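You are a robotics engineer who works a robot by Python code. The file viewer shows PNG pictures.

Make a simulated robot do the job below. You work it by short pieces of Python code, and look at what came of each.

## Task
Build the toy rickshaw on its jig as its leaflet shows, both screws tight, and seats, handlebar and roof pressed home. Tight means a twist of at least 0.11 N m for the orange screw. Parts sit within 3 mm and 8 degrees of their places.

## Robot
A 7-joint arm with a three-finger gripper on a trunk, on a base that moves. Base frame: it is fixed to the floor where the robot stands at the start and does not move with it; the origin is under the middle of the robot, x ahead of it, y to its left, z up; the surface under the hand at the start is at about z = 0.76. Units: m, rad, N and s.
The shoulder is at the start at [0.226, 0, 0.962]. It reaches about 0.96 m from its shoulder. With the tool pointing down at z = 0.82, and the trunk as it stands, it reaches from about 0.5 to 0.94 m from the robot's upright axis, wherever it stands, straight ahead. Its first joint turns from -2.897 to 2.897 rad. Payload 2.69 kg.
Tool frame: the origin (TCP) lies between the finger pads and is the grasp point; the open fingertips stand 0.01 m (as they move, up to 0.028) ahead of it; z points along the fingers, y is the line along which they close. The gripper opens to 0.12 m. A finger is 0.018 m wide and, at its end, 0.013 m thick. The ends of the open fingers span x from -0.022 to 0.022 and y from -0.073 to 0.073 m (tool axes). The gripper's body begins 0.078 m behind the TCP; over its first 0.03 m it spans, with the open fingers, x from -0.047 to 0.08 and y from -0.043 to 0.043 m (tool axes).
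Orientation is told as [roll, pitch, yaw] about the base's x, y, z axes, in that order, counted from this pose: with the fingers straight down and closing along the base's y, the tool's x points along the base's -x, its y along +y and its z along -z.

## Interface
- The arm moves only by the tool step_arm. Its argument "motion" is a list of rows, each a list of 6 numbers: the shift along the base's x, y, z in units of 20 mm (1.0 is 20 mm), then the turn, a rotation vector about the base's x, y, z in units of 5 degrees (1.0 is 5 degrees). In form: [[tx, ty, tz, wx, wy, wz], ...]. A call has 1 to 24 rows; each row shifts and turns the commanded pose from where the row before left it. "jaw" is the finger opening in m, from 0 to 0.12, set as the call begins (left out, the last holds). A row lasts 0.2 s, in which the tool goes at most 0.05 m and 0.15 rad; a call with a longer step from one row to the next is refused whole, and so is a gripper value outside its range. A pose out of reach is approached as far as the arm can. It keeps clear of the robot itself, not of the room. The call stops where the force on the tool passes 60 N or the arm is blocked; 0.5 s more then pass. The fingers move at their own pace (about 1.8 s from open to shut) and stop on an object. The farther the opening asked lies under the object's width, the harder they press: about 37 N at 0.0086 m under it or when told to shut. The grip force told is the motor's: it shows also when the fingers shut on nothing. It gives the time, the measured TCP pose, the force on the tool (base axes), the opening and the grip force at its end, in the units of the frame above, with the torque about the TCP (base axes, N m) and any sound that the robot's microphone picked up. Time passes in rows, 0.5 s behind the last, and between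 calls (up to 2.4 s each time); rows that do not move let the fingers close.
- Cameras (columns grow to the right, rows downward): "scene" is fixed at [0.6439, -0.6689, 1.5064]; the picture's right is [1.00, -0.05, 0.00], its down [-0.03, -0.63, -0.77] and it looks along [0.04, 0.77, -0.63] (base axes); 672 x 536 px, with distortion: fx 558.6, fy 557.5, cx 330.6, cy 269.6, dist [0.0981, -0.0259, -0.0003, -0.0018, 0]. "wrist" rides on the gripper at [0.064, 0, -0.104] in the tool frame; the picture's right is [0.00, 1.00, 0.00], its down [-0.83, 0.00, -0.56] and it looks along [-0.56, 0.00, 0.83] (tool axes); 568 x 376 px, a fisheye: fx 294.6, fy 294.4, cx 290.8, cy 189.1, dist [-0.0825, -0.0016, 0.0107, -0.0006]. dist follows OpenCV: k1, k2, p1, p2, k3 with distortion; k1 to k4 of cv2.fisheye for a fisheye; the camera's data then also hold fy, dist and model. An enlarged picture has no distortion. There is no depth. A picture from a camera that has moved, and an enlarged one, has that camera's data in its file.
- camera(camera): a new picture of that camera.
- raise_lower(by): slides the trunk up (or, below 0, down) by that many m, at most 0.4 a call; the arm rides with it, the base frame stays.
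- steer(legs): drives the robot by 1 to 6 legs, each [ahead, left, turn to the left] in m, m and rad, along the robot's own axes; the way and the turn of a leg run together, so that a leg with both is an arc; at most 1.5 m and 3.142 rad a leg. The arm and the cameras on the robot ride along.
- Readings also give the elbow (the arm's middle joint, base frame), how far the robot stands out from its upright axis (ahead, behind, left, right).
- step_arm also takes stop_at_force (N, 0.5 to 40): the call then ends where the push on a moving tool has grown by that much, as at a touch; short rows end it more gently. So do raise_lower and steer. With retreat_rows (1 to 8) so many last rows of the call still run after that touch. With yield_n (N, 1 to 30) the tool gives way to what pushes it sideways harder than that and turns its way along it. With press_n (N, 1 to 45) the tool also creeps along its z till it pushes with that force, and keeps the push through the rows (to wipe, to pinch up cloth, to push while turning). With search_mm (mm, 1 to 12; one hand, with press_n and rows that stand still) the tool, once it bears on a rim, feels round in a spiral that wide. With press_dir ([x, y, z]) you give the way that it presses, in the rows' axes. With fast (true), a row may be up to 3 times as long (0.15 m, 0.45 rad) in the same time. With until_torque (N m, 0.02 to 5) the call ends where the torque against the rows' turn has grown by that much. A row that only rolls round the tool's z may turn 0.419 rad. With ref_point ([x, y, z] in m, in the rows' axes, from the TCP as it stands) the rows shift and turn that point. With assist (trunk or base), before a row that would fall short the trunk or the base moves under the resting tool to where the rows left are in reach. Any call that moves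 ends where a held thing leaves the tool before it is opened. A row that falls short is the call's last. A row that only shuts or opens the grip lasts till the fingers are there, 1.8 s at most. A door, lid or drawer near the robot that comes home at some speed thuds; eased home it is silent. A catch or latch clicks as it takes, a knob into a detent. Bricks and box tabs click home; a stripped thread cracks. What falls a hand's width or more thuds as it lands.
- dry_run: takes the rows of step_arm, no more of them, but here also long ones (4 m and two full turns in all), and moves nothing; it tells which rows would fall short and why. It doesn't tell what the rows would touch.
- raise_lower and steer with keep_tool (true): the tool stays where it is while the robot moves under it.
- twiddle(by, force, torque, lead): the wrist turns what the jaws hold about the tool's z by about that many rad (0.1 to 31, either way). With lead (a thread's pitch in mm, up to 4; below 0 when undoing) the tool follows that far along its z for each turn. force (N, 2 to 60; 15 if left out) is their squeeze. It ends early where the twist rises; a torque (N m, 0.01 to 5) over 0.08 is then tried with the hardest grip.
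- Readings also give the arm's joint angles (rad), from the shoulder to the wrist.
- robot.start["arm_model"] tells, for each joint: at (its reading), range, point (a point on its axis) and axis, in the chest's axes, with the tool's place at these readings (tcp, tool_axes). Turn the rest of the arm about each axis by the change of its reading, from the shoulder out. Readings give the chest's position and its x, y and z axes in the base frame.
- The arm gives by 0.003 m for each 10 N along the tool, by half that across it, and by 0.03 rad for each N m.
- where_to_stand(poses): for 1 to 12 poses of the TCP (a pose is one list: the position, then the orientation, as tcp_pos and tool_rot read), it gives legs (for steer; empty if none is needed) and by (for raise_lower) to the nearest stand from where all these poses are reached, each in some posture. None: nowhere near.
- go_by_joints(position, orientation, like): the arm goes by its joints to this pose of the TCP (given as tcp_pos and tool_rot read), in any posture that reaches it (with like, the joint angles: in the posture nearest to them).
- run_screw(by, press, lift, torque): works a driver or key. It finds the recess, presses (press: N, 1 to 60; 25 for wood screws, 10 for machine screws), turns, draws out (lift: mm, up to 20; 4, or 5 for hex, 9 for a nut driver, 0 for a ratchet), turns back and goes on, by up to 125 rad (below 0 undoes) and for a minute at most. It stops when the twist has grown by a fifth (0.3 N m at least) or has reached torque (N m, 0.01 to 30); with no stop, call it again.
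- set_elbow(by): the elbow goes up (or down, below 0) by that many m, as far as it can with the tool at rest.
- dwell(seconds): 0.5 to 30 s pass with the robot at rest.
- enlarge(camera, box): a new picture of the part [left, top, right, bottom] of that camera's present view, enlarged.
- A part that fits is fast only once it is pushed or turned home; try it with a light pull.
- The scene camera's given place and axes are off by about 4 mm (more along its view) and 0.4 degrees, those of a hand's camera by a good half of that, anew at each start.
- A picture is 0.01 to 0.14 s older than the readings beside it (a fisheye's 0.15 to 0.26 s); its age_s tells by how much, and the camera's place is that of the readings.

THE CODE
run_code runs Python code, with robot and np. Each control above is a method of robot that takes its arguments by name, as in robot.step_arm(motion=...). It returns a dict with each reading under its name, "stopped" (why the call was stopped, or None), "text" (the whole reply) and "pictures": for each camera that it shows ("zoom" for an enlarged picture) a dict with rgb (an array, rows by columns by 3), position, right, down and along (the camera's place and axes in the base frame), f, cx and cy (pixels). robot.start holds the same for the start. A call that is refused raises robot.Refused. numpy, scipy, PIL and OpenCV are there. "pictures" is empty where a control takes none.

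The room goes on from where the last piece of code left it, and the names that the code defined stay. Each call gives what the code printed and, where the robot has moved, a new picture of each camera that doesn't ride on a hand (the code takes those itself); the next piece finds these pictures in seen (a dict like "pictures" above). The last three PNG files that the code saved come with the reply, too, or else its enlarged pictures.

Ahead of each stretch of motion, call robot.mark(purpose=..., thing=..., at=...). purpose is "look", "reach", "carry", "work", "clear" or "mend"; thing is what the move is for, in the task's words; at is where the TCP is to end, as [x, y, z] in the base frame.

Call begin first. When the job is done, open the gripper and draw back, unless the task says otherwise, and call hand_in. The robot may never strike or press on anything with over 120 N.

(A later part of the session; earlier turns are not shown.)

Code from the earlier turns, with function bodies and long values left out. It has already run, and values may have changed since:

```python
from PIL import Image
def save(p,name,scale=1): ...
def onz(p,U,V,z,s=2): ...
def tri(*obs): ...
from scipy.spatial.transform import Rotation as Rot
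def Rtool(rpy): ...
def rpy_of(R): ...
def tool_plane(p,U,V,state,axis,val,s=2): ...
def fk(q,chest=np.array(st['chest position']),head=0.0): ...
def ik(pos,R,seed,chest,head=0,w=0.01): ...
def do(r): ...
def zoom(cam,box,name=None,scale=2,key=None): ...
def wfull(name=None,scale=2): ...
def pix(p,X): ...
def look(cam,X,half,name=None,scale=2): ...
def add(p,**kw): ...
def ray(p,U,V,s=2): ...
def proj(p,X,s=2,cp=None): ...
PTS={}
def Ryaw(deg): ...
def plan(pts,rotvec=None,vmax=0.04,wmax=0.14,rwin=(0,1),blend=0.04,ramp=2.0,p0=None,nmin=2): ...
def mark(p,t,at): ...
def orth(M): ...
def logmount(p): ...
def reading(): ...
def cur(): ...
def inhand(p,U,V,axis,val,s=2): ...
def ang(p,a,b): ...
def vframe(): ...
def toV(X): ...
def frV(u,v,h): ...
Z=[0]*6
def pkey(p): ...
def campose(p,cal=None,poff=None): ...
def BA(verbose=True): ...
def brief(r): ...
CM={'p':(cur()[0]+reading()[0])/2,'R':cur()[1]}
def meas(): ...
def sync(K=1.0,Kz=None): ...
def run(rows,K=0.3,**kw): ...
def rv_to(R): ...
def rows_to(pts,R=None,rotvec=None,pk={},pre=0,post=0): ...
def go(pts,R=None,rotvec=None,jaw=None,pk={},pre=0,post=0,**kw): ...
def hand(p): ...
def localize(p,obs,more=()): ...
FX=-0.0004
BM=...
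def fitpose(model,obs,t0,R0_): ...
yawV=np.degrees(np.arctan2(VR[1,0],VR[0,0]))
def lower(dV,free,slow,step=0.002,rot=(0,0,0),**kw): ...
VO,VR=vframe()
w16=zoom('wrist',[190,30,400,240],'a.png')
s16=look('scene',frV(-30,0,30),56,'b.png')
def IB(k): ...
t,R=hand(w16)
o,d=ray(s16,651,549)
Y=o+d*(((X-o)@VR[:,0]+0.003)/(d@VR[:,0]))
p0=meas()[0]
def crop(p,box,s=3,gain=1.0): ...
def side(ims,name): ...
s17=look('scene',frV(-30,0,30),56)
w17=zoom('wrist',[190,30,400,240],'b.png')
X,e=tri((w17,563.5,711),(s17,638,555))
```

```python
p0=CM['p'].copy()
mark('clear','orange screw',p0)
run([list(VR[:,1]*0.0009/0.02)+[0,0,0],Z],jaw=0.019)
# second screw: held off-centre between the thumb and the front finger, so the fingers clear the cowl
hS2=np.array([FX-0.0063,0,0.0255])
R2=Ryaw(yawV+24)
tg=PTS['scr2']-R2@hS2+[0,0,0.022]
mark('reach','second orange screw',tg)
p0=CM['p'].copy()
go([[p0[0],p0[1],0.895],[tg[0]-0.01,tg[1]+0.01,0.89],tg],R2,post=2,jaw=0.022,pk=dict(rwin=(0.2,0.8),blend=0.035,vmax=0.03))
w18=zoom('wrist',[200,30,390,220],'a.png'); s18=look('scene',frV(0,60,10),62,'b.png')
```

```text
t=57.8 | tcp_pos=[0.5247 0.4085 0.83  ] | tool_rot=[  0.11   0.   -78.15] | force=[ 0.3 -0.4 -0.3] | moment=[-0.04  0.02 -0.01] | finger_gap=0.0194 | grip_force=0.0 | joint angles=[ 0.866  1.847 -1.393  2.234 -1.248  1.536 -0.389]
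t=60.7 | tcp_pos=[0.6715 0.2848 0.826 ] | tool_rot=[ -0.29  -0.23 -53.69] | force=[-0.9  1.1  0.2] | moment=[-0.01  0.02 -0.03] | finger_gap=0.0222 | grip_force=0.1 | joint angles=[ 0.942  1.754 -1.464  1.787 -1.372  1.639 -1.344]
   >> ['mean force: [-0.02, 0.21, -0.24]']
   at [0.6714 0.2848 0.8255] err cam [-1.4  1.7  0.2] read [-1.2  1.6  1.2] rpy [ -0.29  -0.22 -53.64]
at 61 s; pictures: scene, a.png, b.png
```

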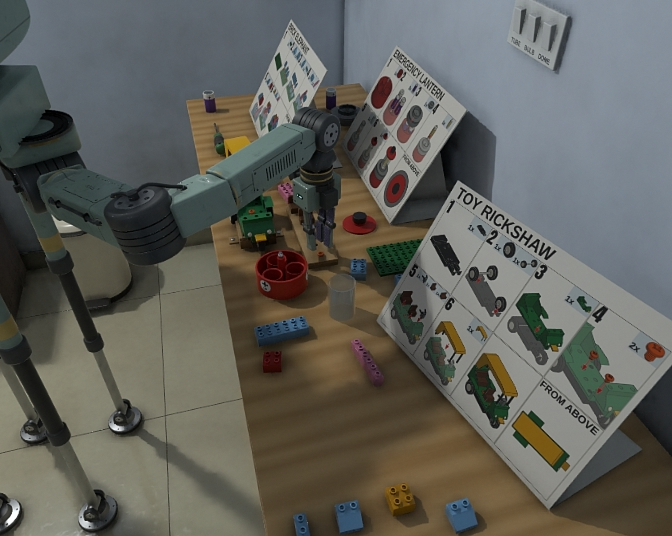

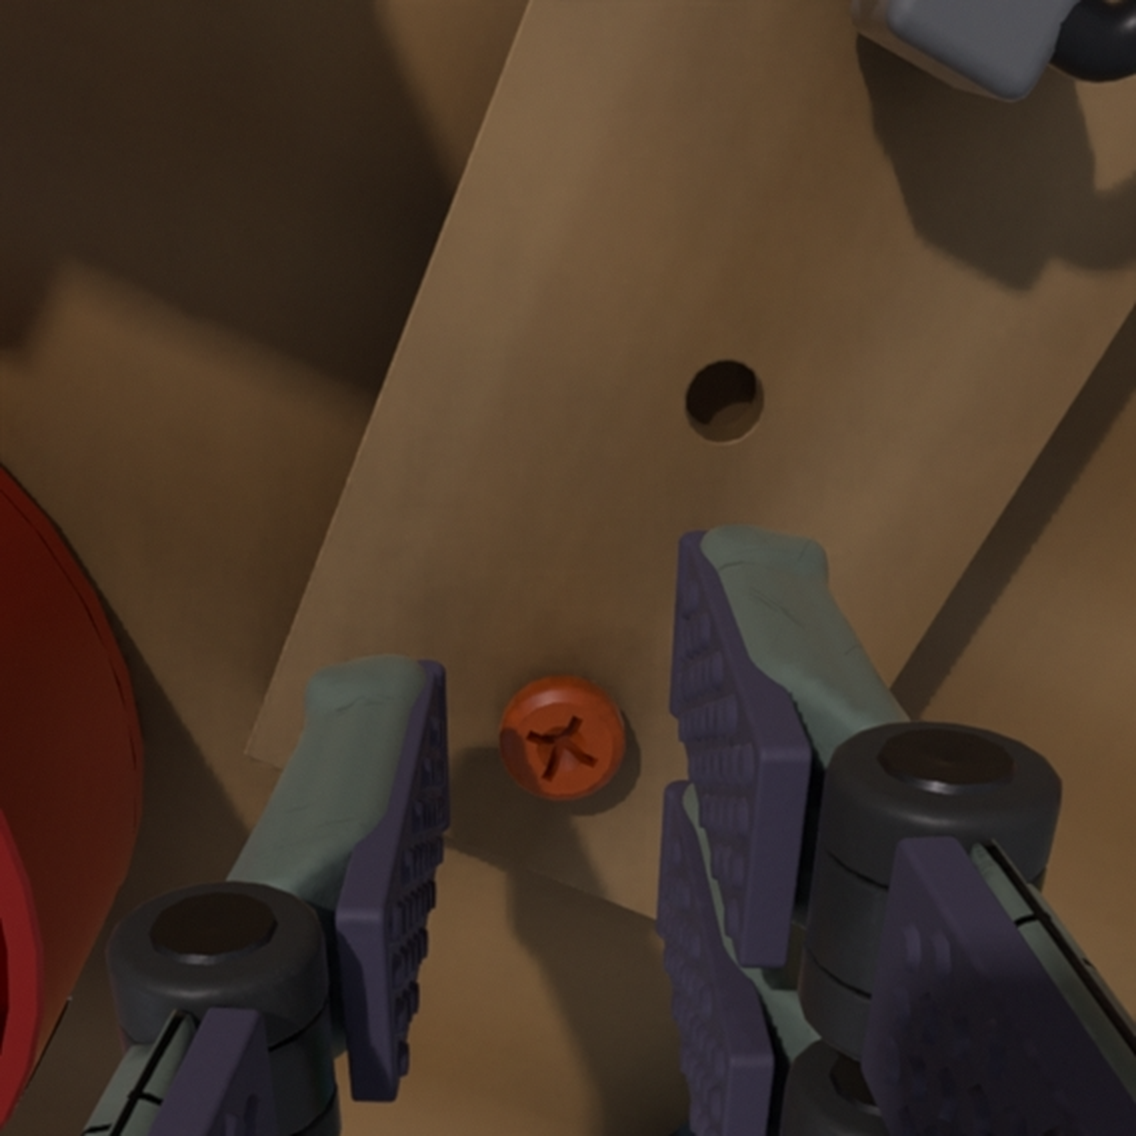

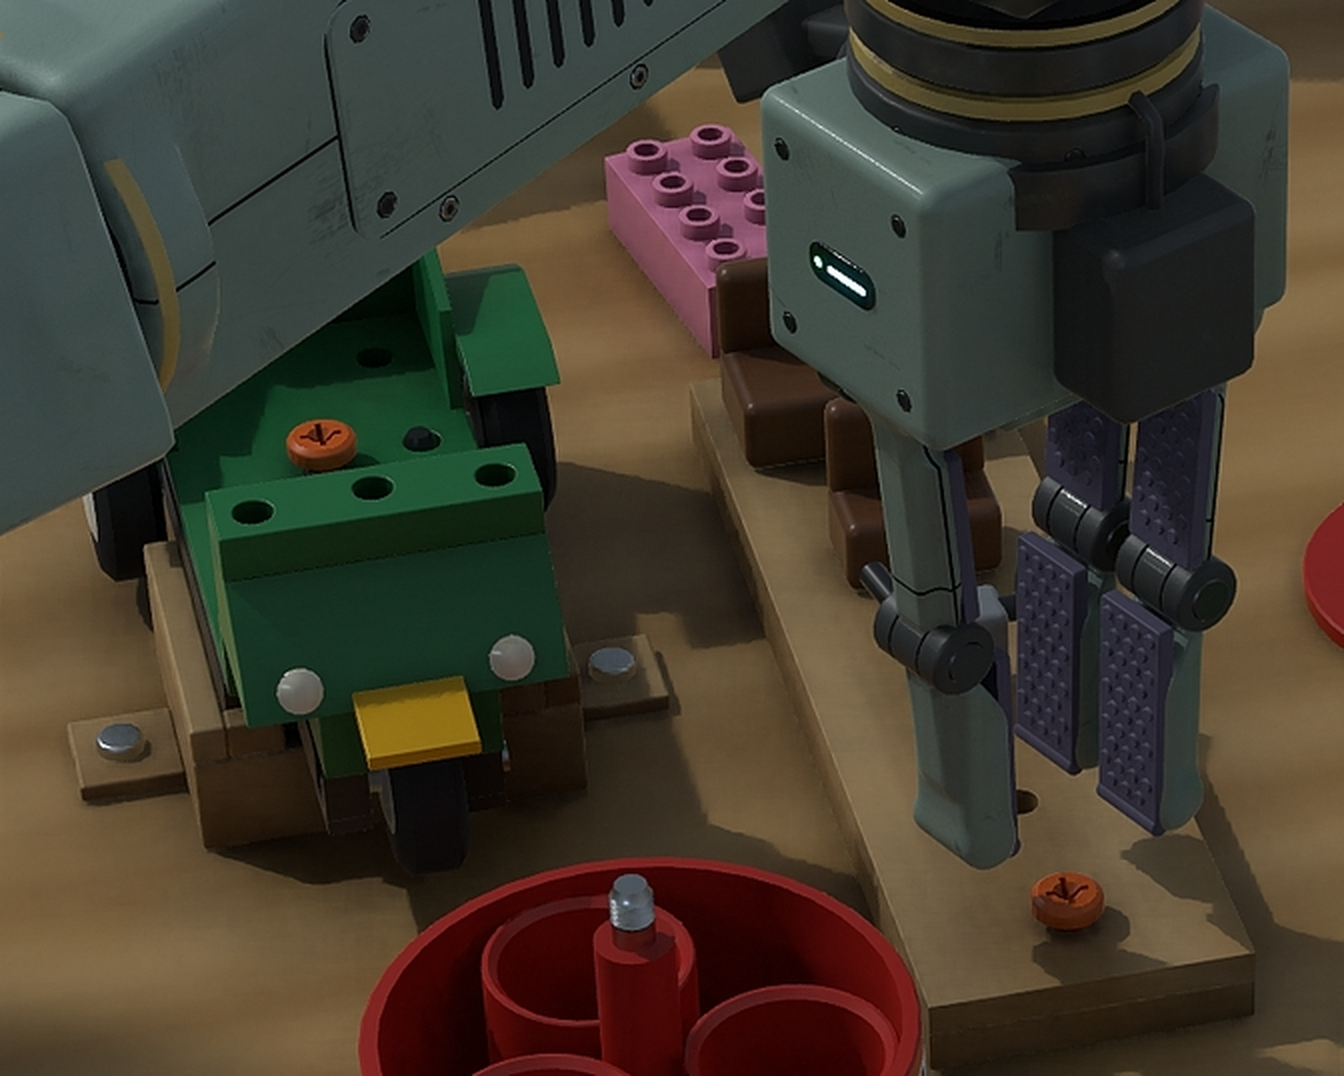

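```python
localize(w18,[('scr2',(561,748)),('trayFm',(245,754)),(np.r_[PTS['scr1'][:2],0.7702],(724,401))])
t,R=hand(w18); print(t,CM['p']); CM['p']=t.copy(); CM['R']=R.copy()
hS2=np.array([FX-0.0062,0,0.0262])
g=PTS['scr2']-R2@hS2
mark('reach','second orange screw',g)
go(g,R2,pk=dict(vmax=0.012),post=1)
w19=zoom('wrist',[235,90,355,210],'a.png')
```

```text
offset [ 0.09 -0.8  -0.59  0.1  -0.32  1.05] res px [ 0.3  2.6 -0.  -3.4 -0.4  0.7]
[0.6713 0.2841 0.8244] [0.6723 0.2837 0.825 ]
t=61.8 | tcp_pos=[0.6734 0.2823 0.8052] | tool_rot=[  0.11   0.   -54.09] | force=[ 0.1 -0.2  0.3] | moment=[ 0.    0.   -0.02] | finger_gap=0.0222 | grip_force=0.2 | joint angles=[ 0.948  1.724 -1.496  1.796 -1.401  1.607 -1.339]
   at [0.6734 0.2821 0.8047] err cam [ 0.6 -1.2  0.6] read [ 0.7 -0.8  1.7] rpy [  0.12   0.07 -54.11]
at 62 s; pictures: scene, a.png
```

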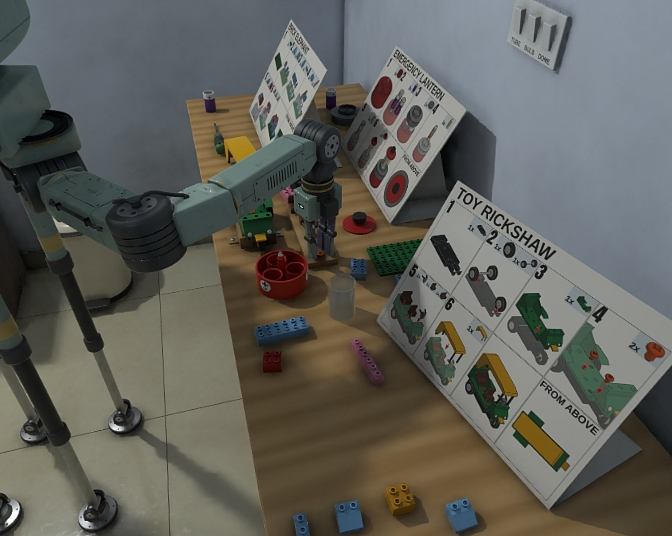

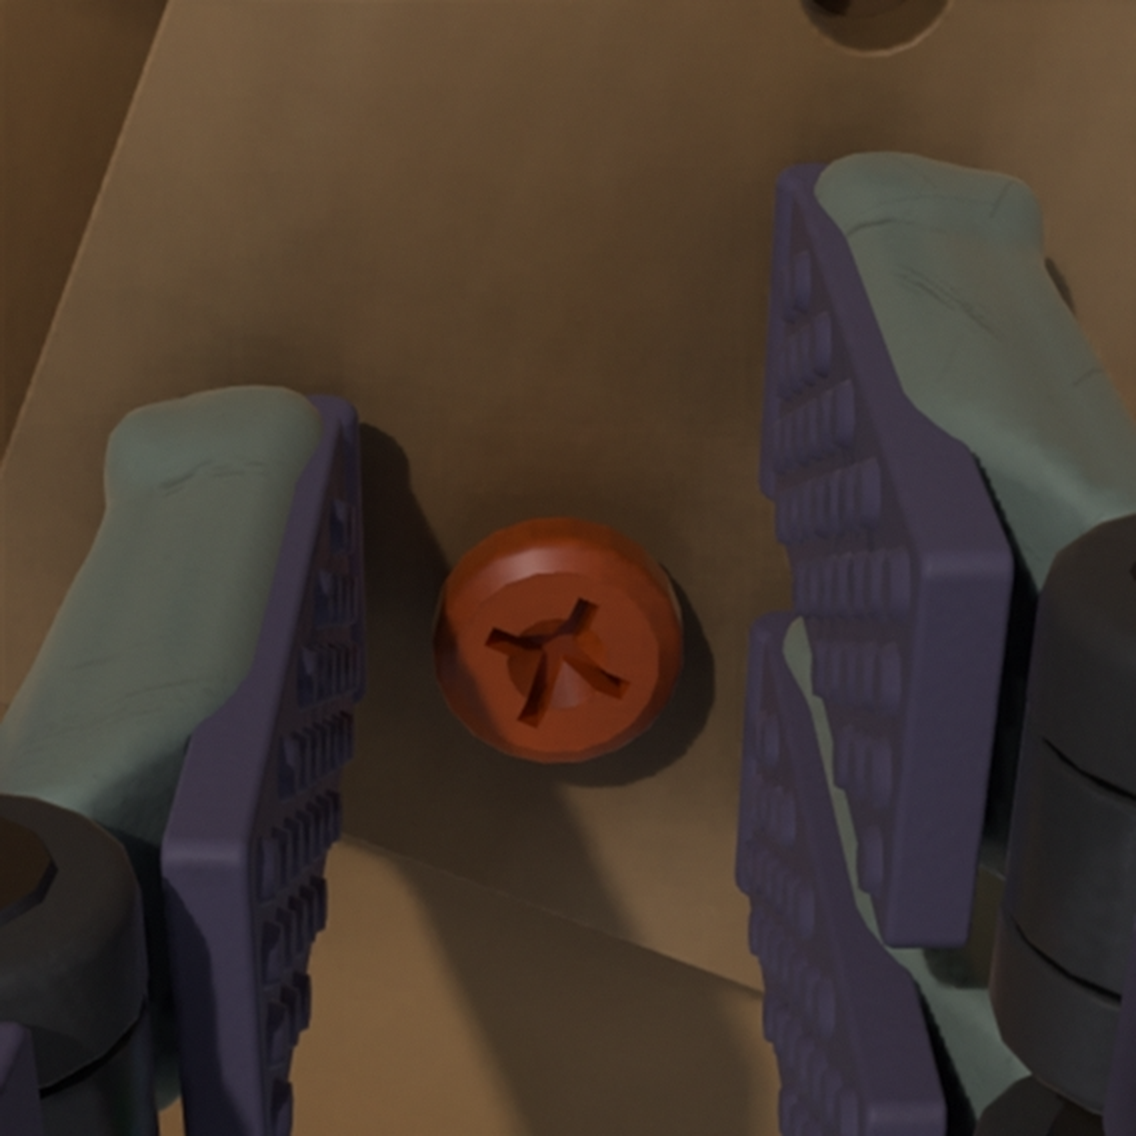

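```python
w19b=zoom('wrist',[200,30,390,220],'a.png'); s19=look('scene',PTS['scr2']+[-0.02,0.02,0.02],56,'b.png')
for z in (0.026,0.027,0.028): print(1000*inhand(w19,558,663,2,z))
for U,V in [(355,403),(366,697),(780,176),(760,490),(752,622),(737,885)]: print(1000*inhand(w19,U,V,2,0.031))
```

```text
[-4.4221  0.0366 26.    ]
[-4.9481  0.0508 27.    ]
[-5.4741  0.065  28.    ]
[  8.8446 -11.1686  31.    ]
[ -9.3532 -11.1073  31.    ]
[21.4393 11.3149 31.    ]
[ 3.8434 11.24   31.    ]
[-4.3403 11.2286 31.    ]
[-22.2839  11.2611  31.    ]
at 62 s; pictures: a.png, b.png
```

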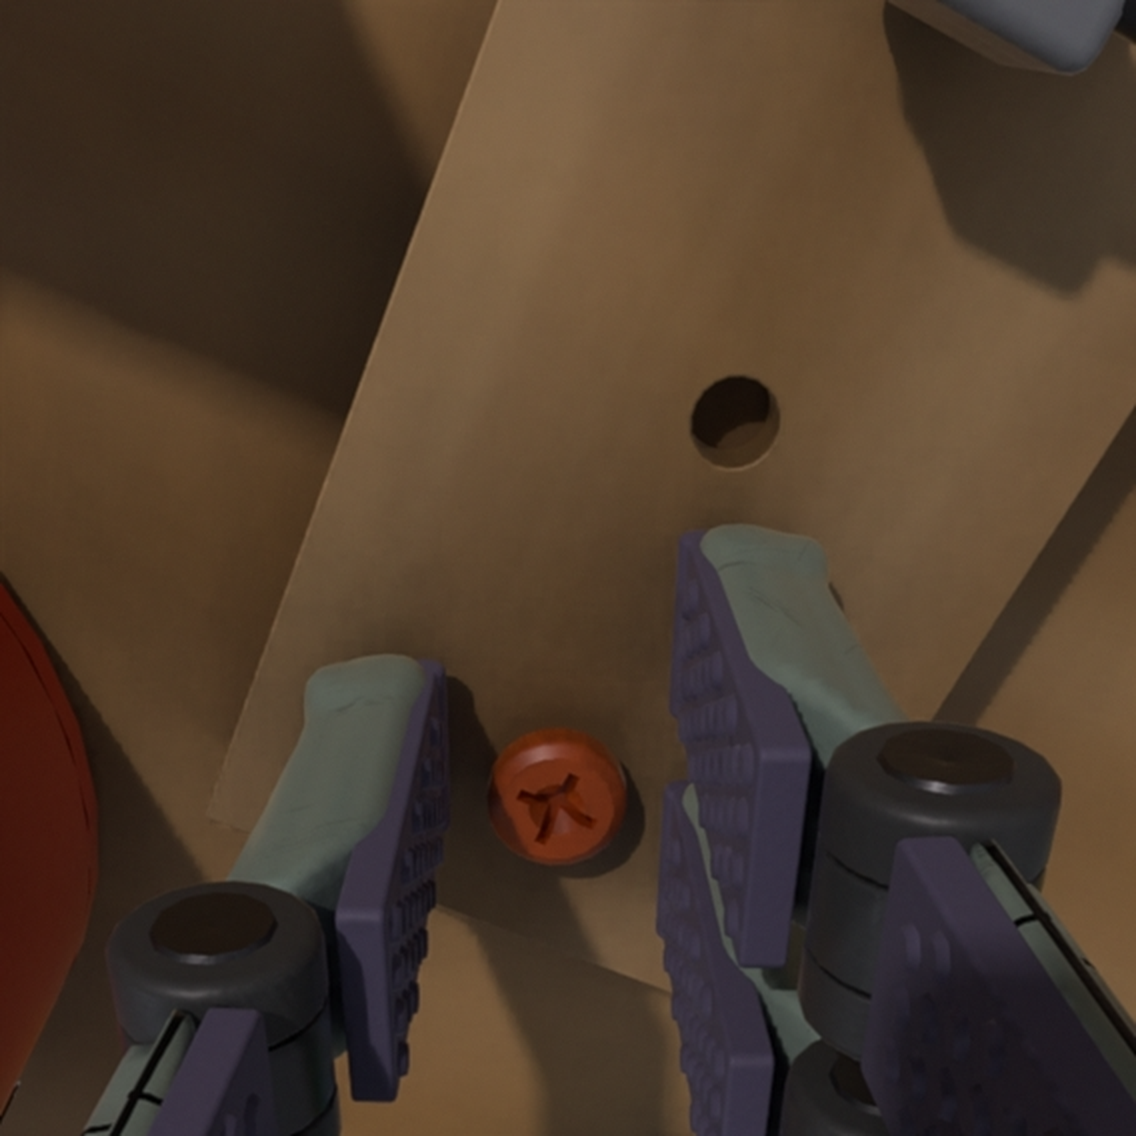

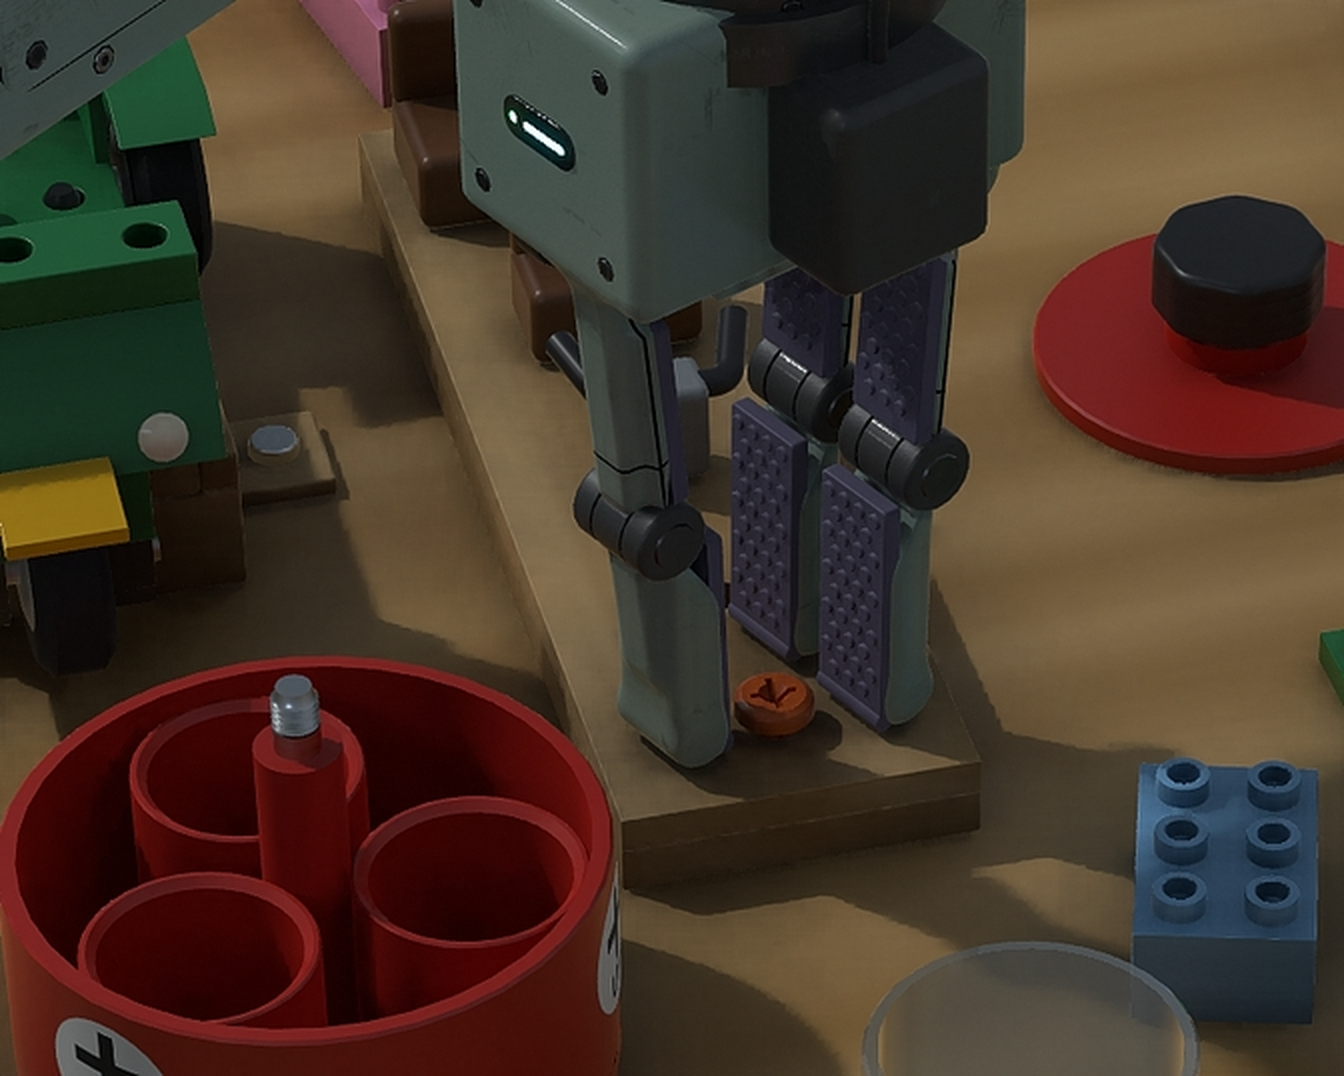

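```python
localize(w19b,[('trayFm',(208,819)),(np.r_[PTS['scr1'][:2],0.7702],(735,423))],[(w19,'scr2',(558,663))])
t,R=hand(w19); hh=R.T@(PTS['scr2']-t); print(1000*hh)
d=R@(hh-np.array([-0.0067,0.0001,0.0264])); print(1000*d)
run([list(d/0.02)+[0,0,0]],K=0)
run([Z,Z],jaw=0.0105)
w20=zoom('wrist',[235,90,355,210],'a.png'); s20=look('scene',PTS['scr2']+[-0.02,0.02,0.02],56,'b.png')
```

```text
offset [-0.21  0.4   1.5   0.36 -0.32  2.01] res px [-1.1 -6.  -0.1 -0.4  0.6  3.5]
[-5.8495  0.1066 28.2789]
[-0.4907  0.7015 -1.8763]
t=62.2 | tcp_pos=[0.6741 0.2826 0.8039] | tool_rot=[  0.06   0.06 -54.14] | force=[-0.2 -0.6  3.5] | moment=[-0.06  0.02  0.03] | finger_gap=0.0222 | grip_force=0.6 | joint angles=[ 0.948  1.723 -1.497  1.798 -1.405  1.606 -1.339]
t=63.2 | tcp_pos=[0.6741 0.2827 0.8036] | tool_rot=[  0.06  -0.06 -54.09] | force=[-0.4  0.3  1.6] | moment=[-0.05  0.02  0.02] | finger_gap=0.0142 | grip_force=12.5 | joint angles=[ 0.948  1.724 -1.497  1.798 -1.405  1.606 -1.337]
   >> ['mean force: [-0.15, -0.34, 1.82]']
at 63 s; pictures: scene, a.png, b.png
```

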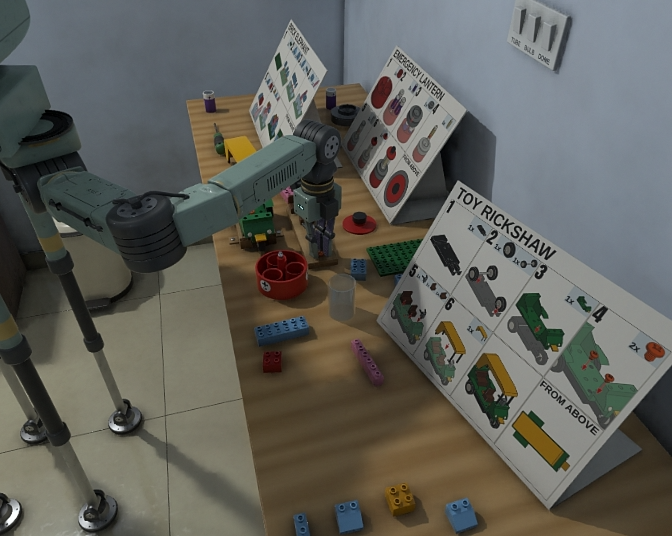

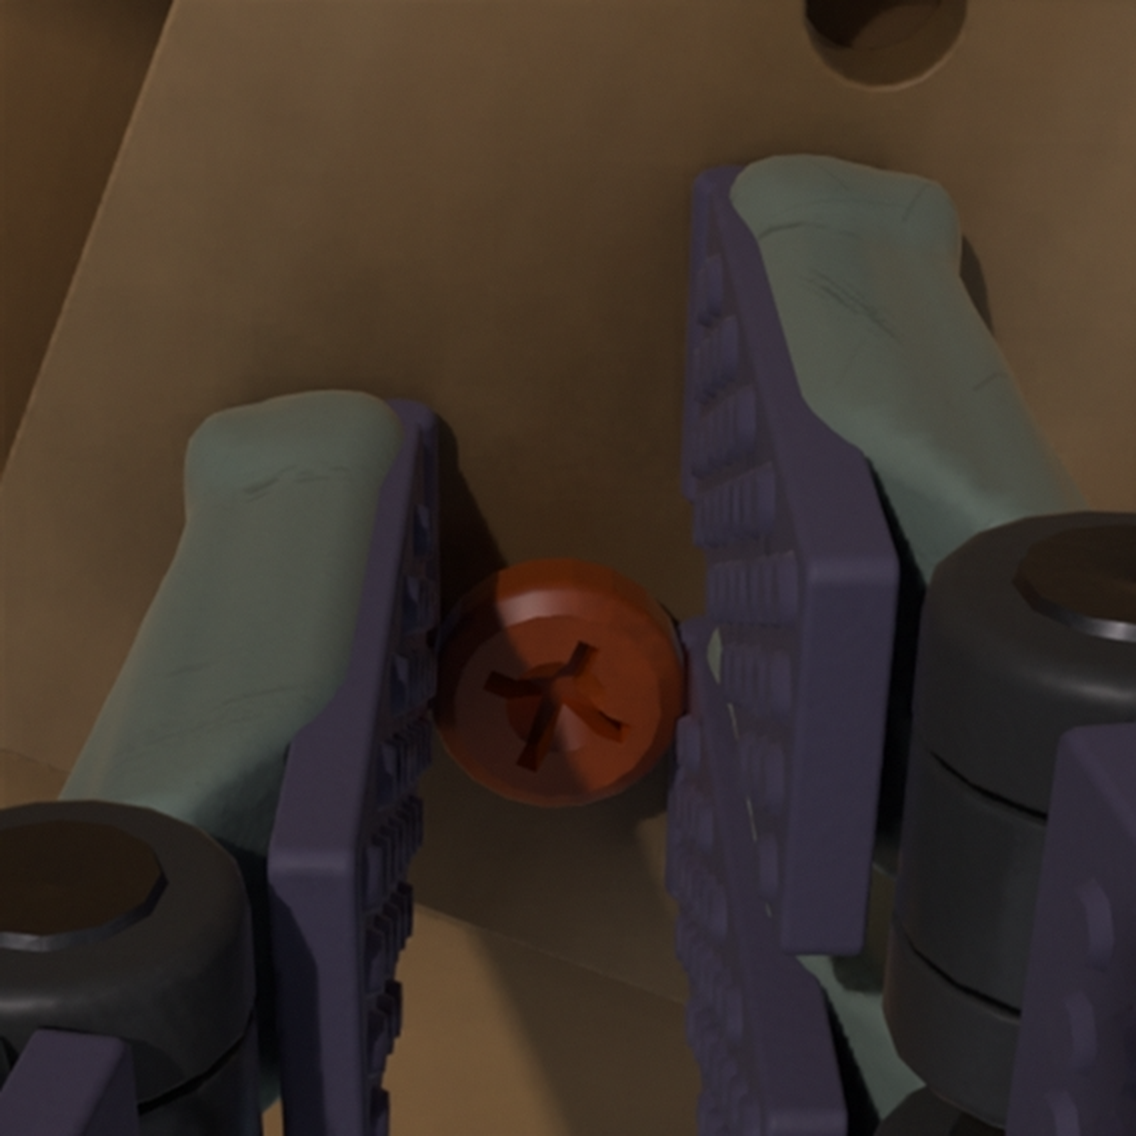

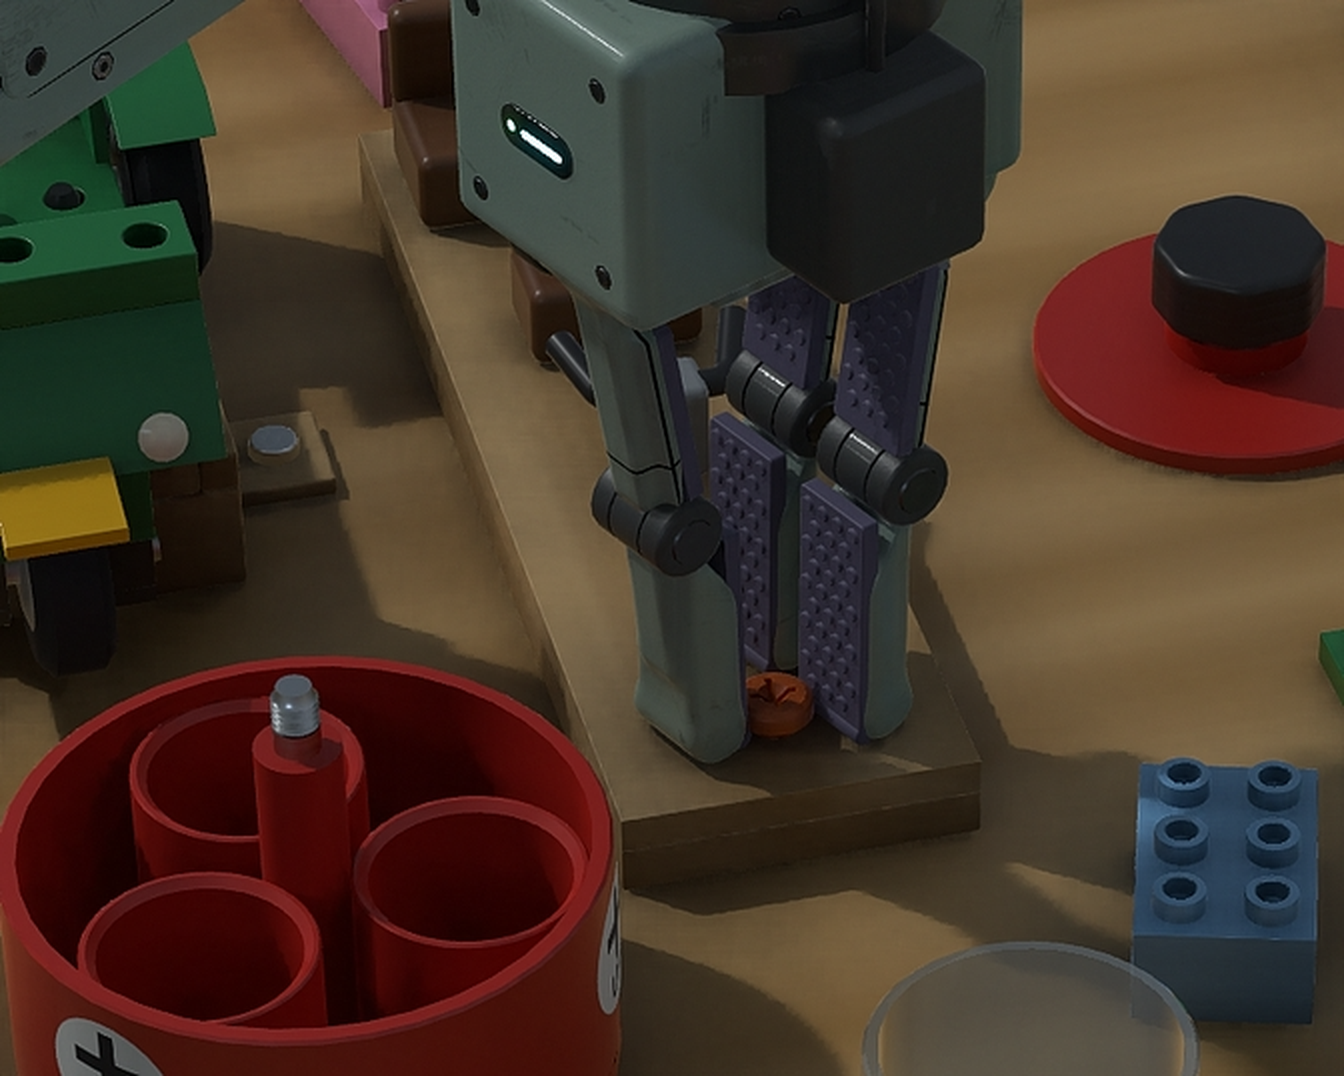

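```python
hS2=inhand(w20,557,706,2,0.0255); print(1000*hS2)
CM['p']=PTS['scr2']-R2@hS2-[0,0,0.0005]
tg=frV(-0.5,0,28)-R2@hS2
mark('carry','second orange screw',frV(0,0,13)-R2@hS2)
p0=CM['p'].copy()
go([[p0[0],p0[1],0.905],[tg[0],tg[1]+0.002,0.91],tg],R2,post=2,pk=dict(blend=0.03,vmax=0.025))
w21=zoom('wrist',[190,15,400,225],'a.png'); s21=look('scene',frV(-30,0,30),56,'b.png')
```

```text
[-6.8774  0.0045 25.5   ]
t=66.7 | tcp_pos=[0.5336 0.3654 0.8438] | tool_rot=[  0.11  -0.06 -54.09] | force=[-0.3  0.1 -0.3] | moment=[0.01 0.01 0.02] | finger_gap=0.0142 | grip_force=11.7 | joint angles=[ 0.988  1.833 -1.347  2.229 -1.229  1.581 -0.925]
   >> ['mean force: [-0.09, -0.14, 0.13]']
   at [0.5328 0.366  0.8436] err cam [-0.6  1.2 -0.7] read [ 0.9 -0.1 -0.4] rpy [  0.07   0.04 -54.17]
at 67 s; pictures: scene, a.png, b.png
```

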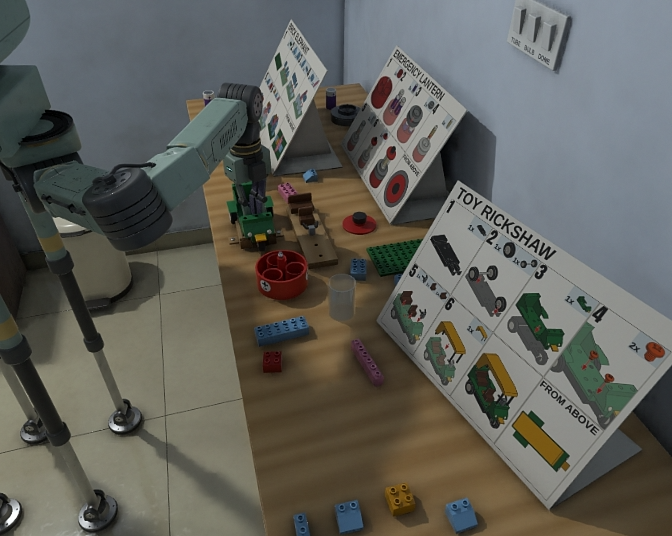

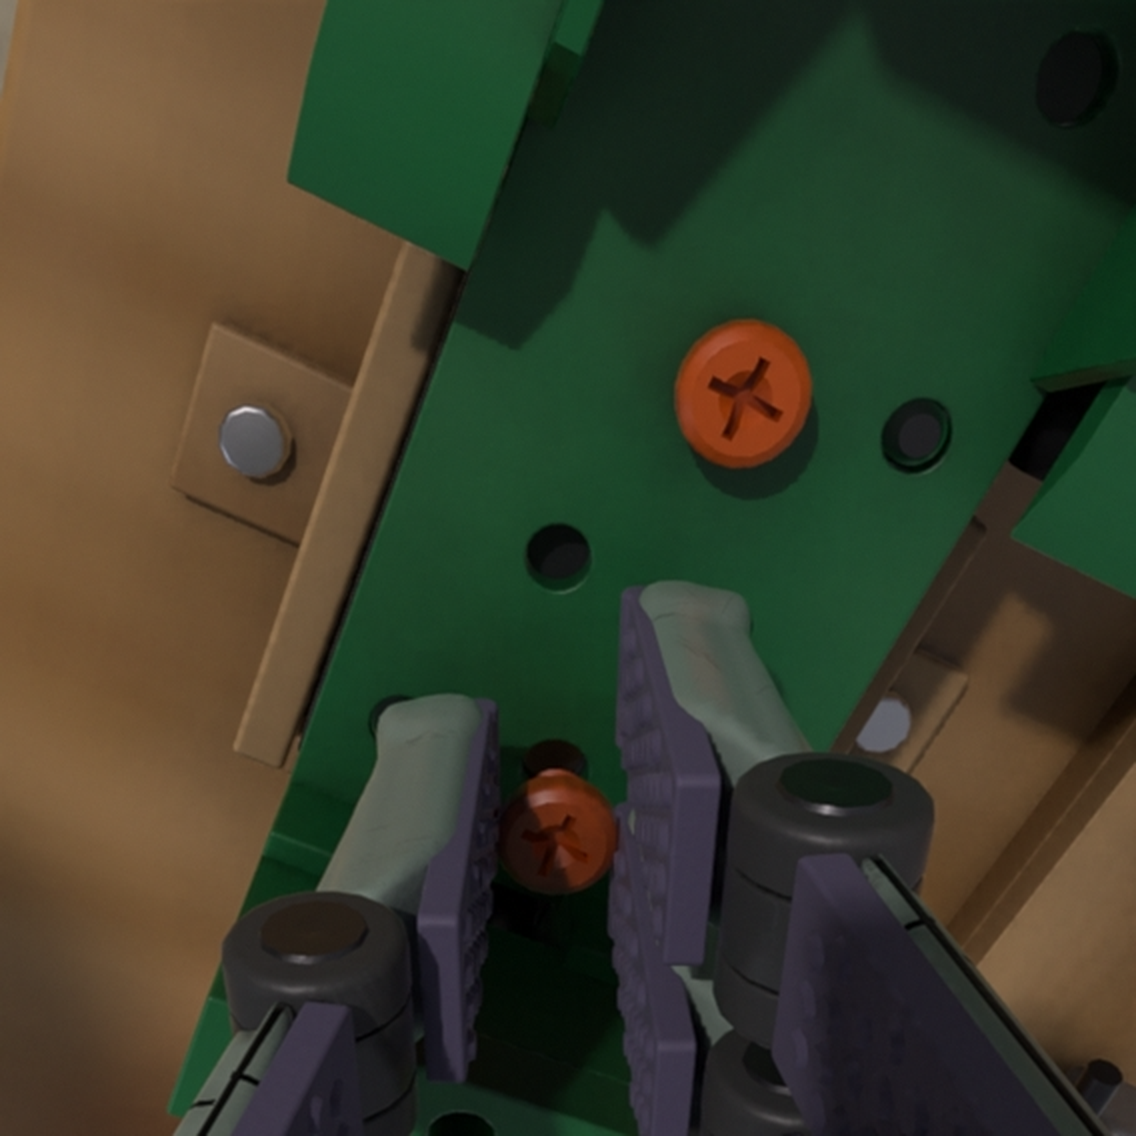

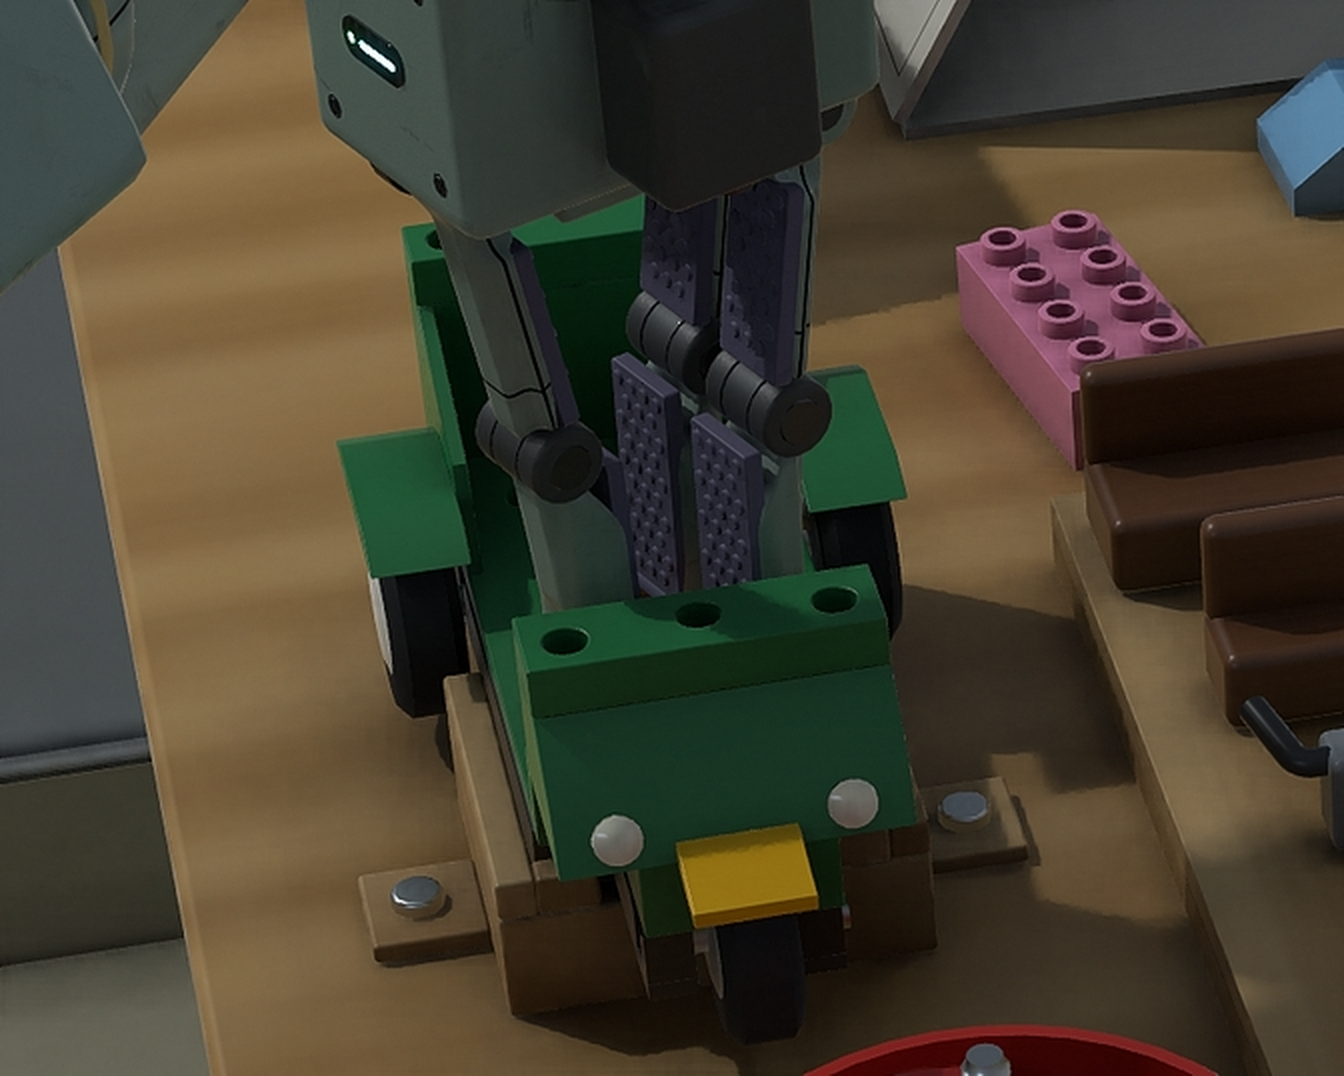

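```python
localize(w21,[('bolt',(249,442)),('tab',(214,324)),('tab2',(171,487)),(IB('bd2'),(559,558)),(IB('bpR'),(917,436)),(IB('bb1'),(1077,79))])
tb,Rb=fitpose(BM,[(w21,dict(bd2=(559,558),bpR=(917,436),bb1=(1077,79),bsF=(555,769))),(s21,dict(bFp=(564,641),bFc=(697,614),bFm=(834,600),bbr1=(402,228)))],VO,VR)
print('body',toV(tb),np.degrees(Rot.from_matrix(VR.T@Rb).as_rotvec()))
t,R=hand(w21); h_=inhand(w21,556,845,2,0.0255); print(1000*h_,'head',toV(t+R@h_),'hole',toV(onz(w21,555,769,IB('bsF')[2])),toV(onz(w21,555,739,IB('bsF')[2])-0.0046*R[:,0]))
print('rear screw',toV(tri((w21,745,398),(s18,321,436))[0]))
```

```text
offset [ 0.4  -0.75  0.17 -0.29  0.83  0.6 ] res px [ 3.4  2.  -0.1 -0.4 -0.5 -1.3 -2.1 -0.6 -0.6  2.8  0.3 -1.9]
fit res [ 0.2  0.4  0.7  1.5 -0.6 -3.3 -0.2  2.2 -0.1 -0.3  0.   0.9 -1.4  0.9  2.4  0.9]
body [-0.   0.4 -0. ] [-0.2642 -0.2028  0.2938]
[-6.7329 -0.0548 25.5   ] head [-1.2 -0.1 27.5] hole [-0.4  0.3  4.8] [-0.   0.4  4.8]
rear screw [-51.1  -0.4  12.4]
at 67 s; pictures: none, as the robot has not moved
```

```python
p0=meas()[0]
lower((1.0,0.4),0.008,0.009,step=0.001,stop_at_force=3)
print('moved',1000*(meas()[0]-p0)@VR)
w22=zoom('wrist',[190,15,400,225],'a.png')
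```

```text
t=69.1 | tcp_pos=[0.5334 0.3644 0.8283] | tool_rot=[  0.11   0.06 -54.09] | force=[ 0.1  0.8 -0.8] | moment=[-0.04 -0.02  0.02] | finger_gap=0.0142 | grip_force=12.8 | joint angles=[ 0.988  1.815 -1.382  2.241 -1.264  1.562 -0.922]
moved [  0.9062  -0.0625 -15.071 ]
at 69 s; pictures: scene, a.png
```

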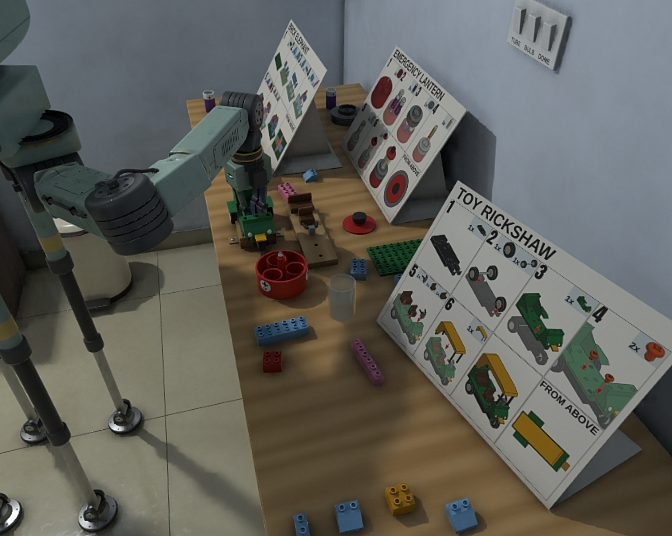

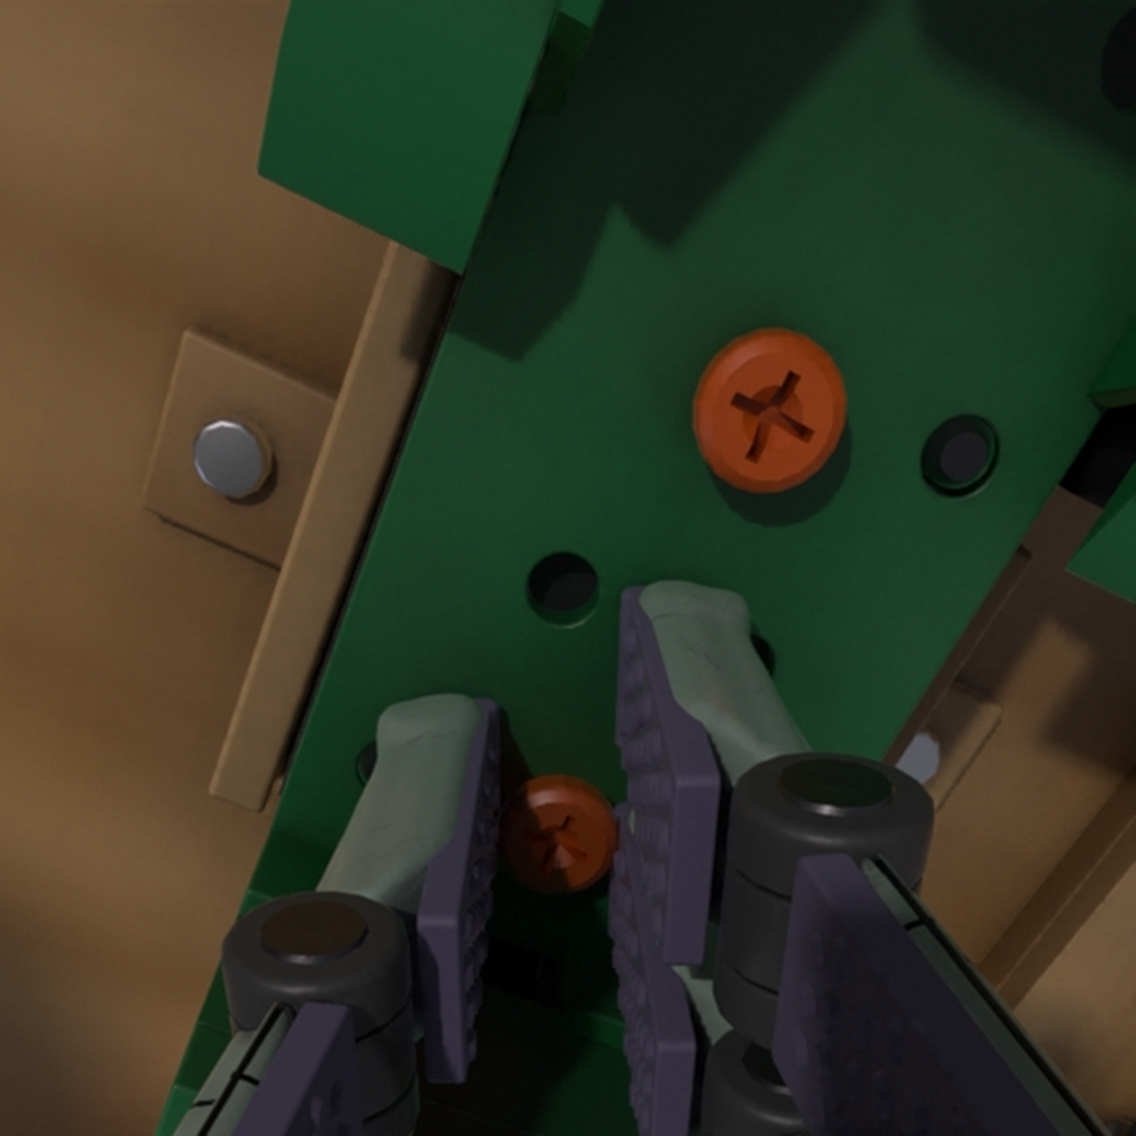

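```python
do(robot.dwell(seconds=0.5))
w22=zoom('wrist',[190,15,400,225]); w22z=zoom('wrist',[265,130,325,190])
localize(w22,[('bolt',(226,458)),('tab',(186,331)),('tab2',(142,508)),(tb+Rb@BM['bd2']/1000,(563,590)),(tb+Rb@BM['bpR']/1000,(961,456))])
t,R=hand(w22); h_=inhand(w22,556,845,2,0.0255); print('head',toV(t+R@h_))
side([crop(w22z,(200,200,936,936),2,1.6),crop(w20,(370,500,750,880),4,1.6)],'a.png')
```

```text
t=69.7 | tcp_pos=[0.5334 0.364  0.8283] | tool_rot=[  0.11   0.06 -54.09] | force=[-1.3  1.4  0.2] | moment=[-0.02  0.05  0.01] | finger_gap=0.0142 | grip_force=12.0 | joint angles=[ 0.99   1.815 -1.382  2.241 -1.264  1.562 -0.923]
   >> ['mean force: [-0.18, 0.99, 0.33]']
offset [ 0.2  -0.09 -1.37  0.76 -0.49  1.85] res px [ 2.6  2.3 -0.3 -1.4 -1.2 -3.1 -0.3 -0.1 -0.6  1.6]
head [ 0.   0.2 11.4]
at 70 s; pictures: scene, a.png
```

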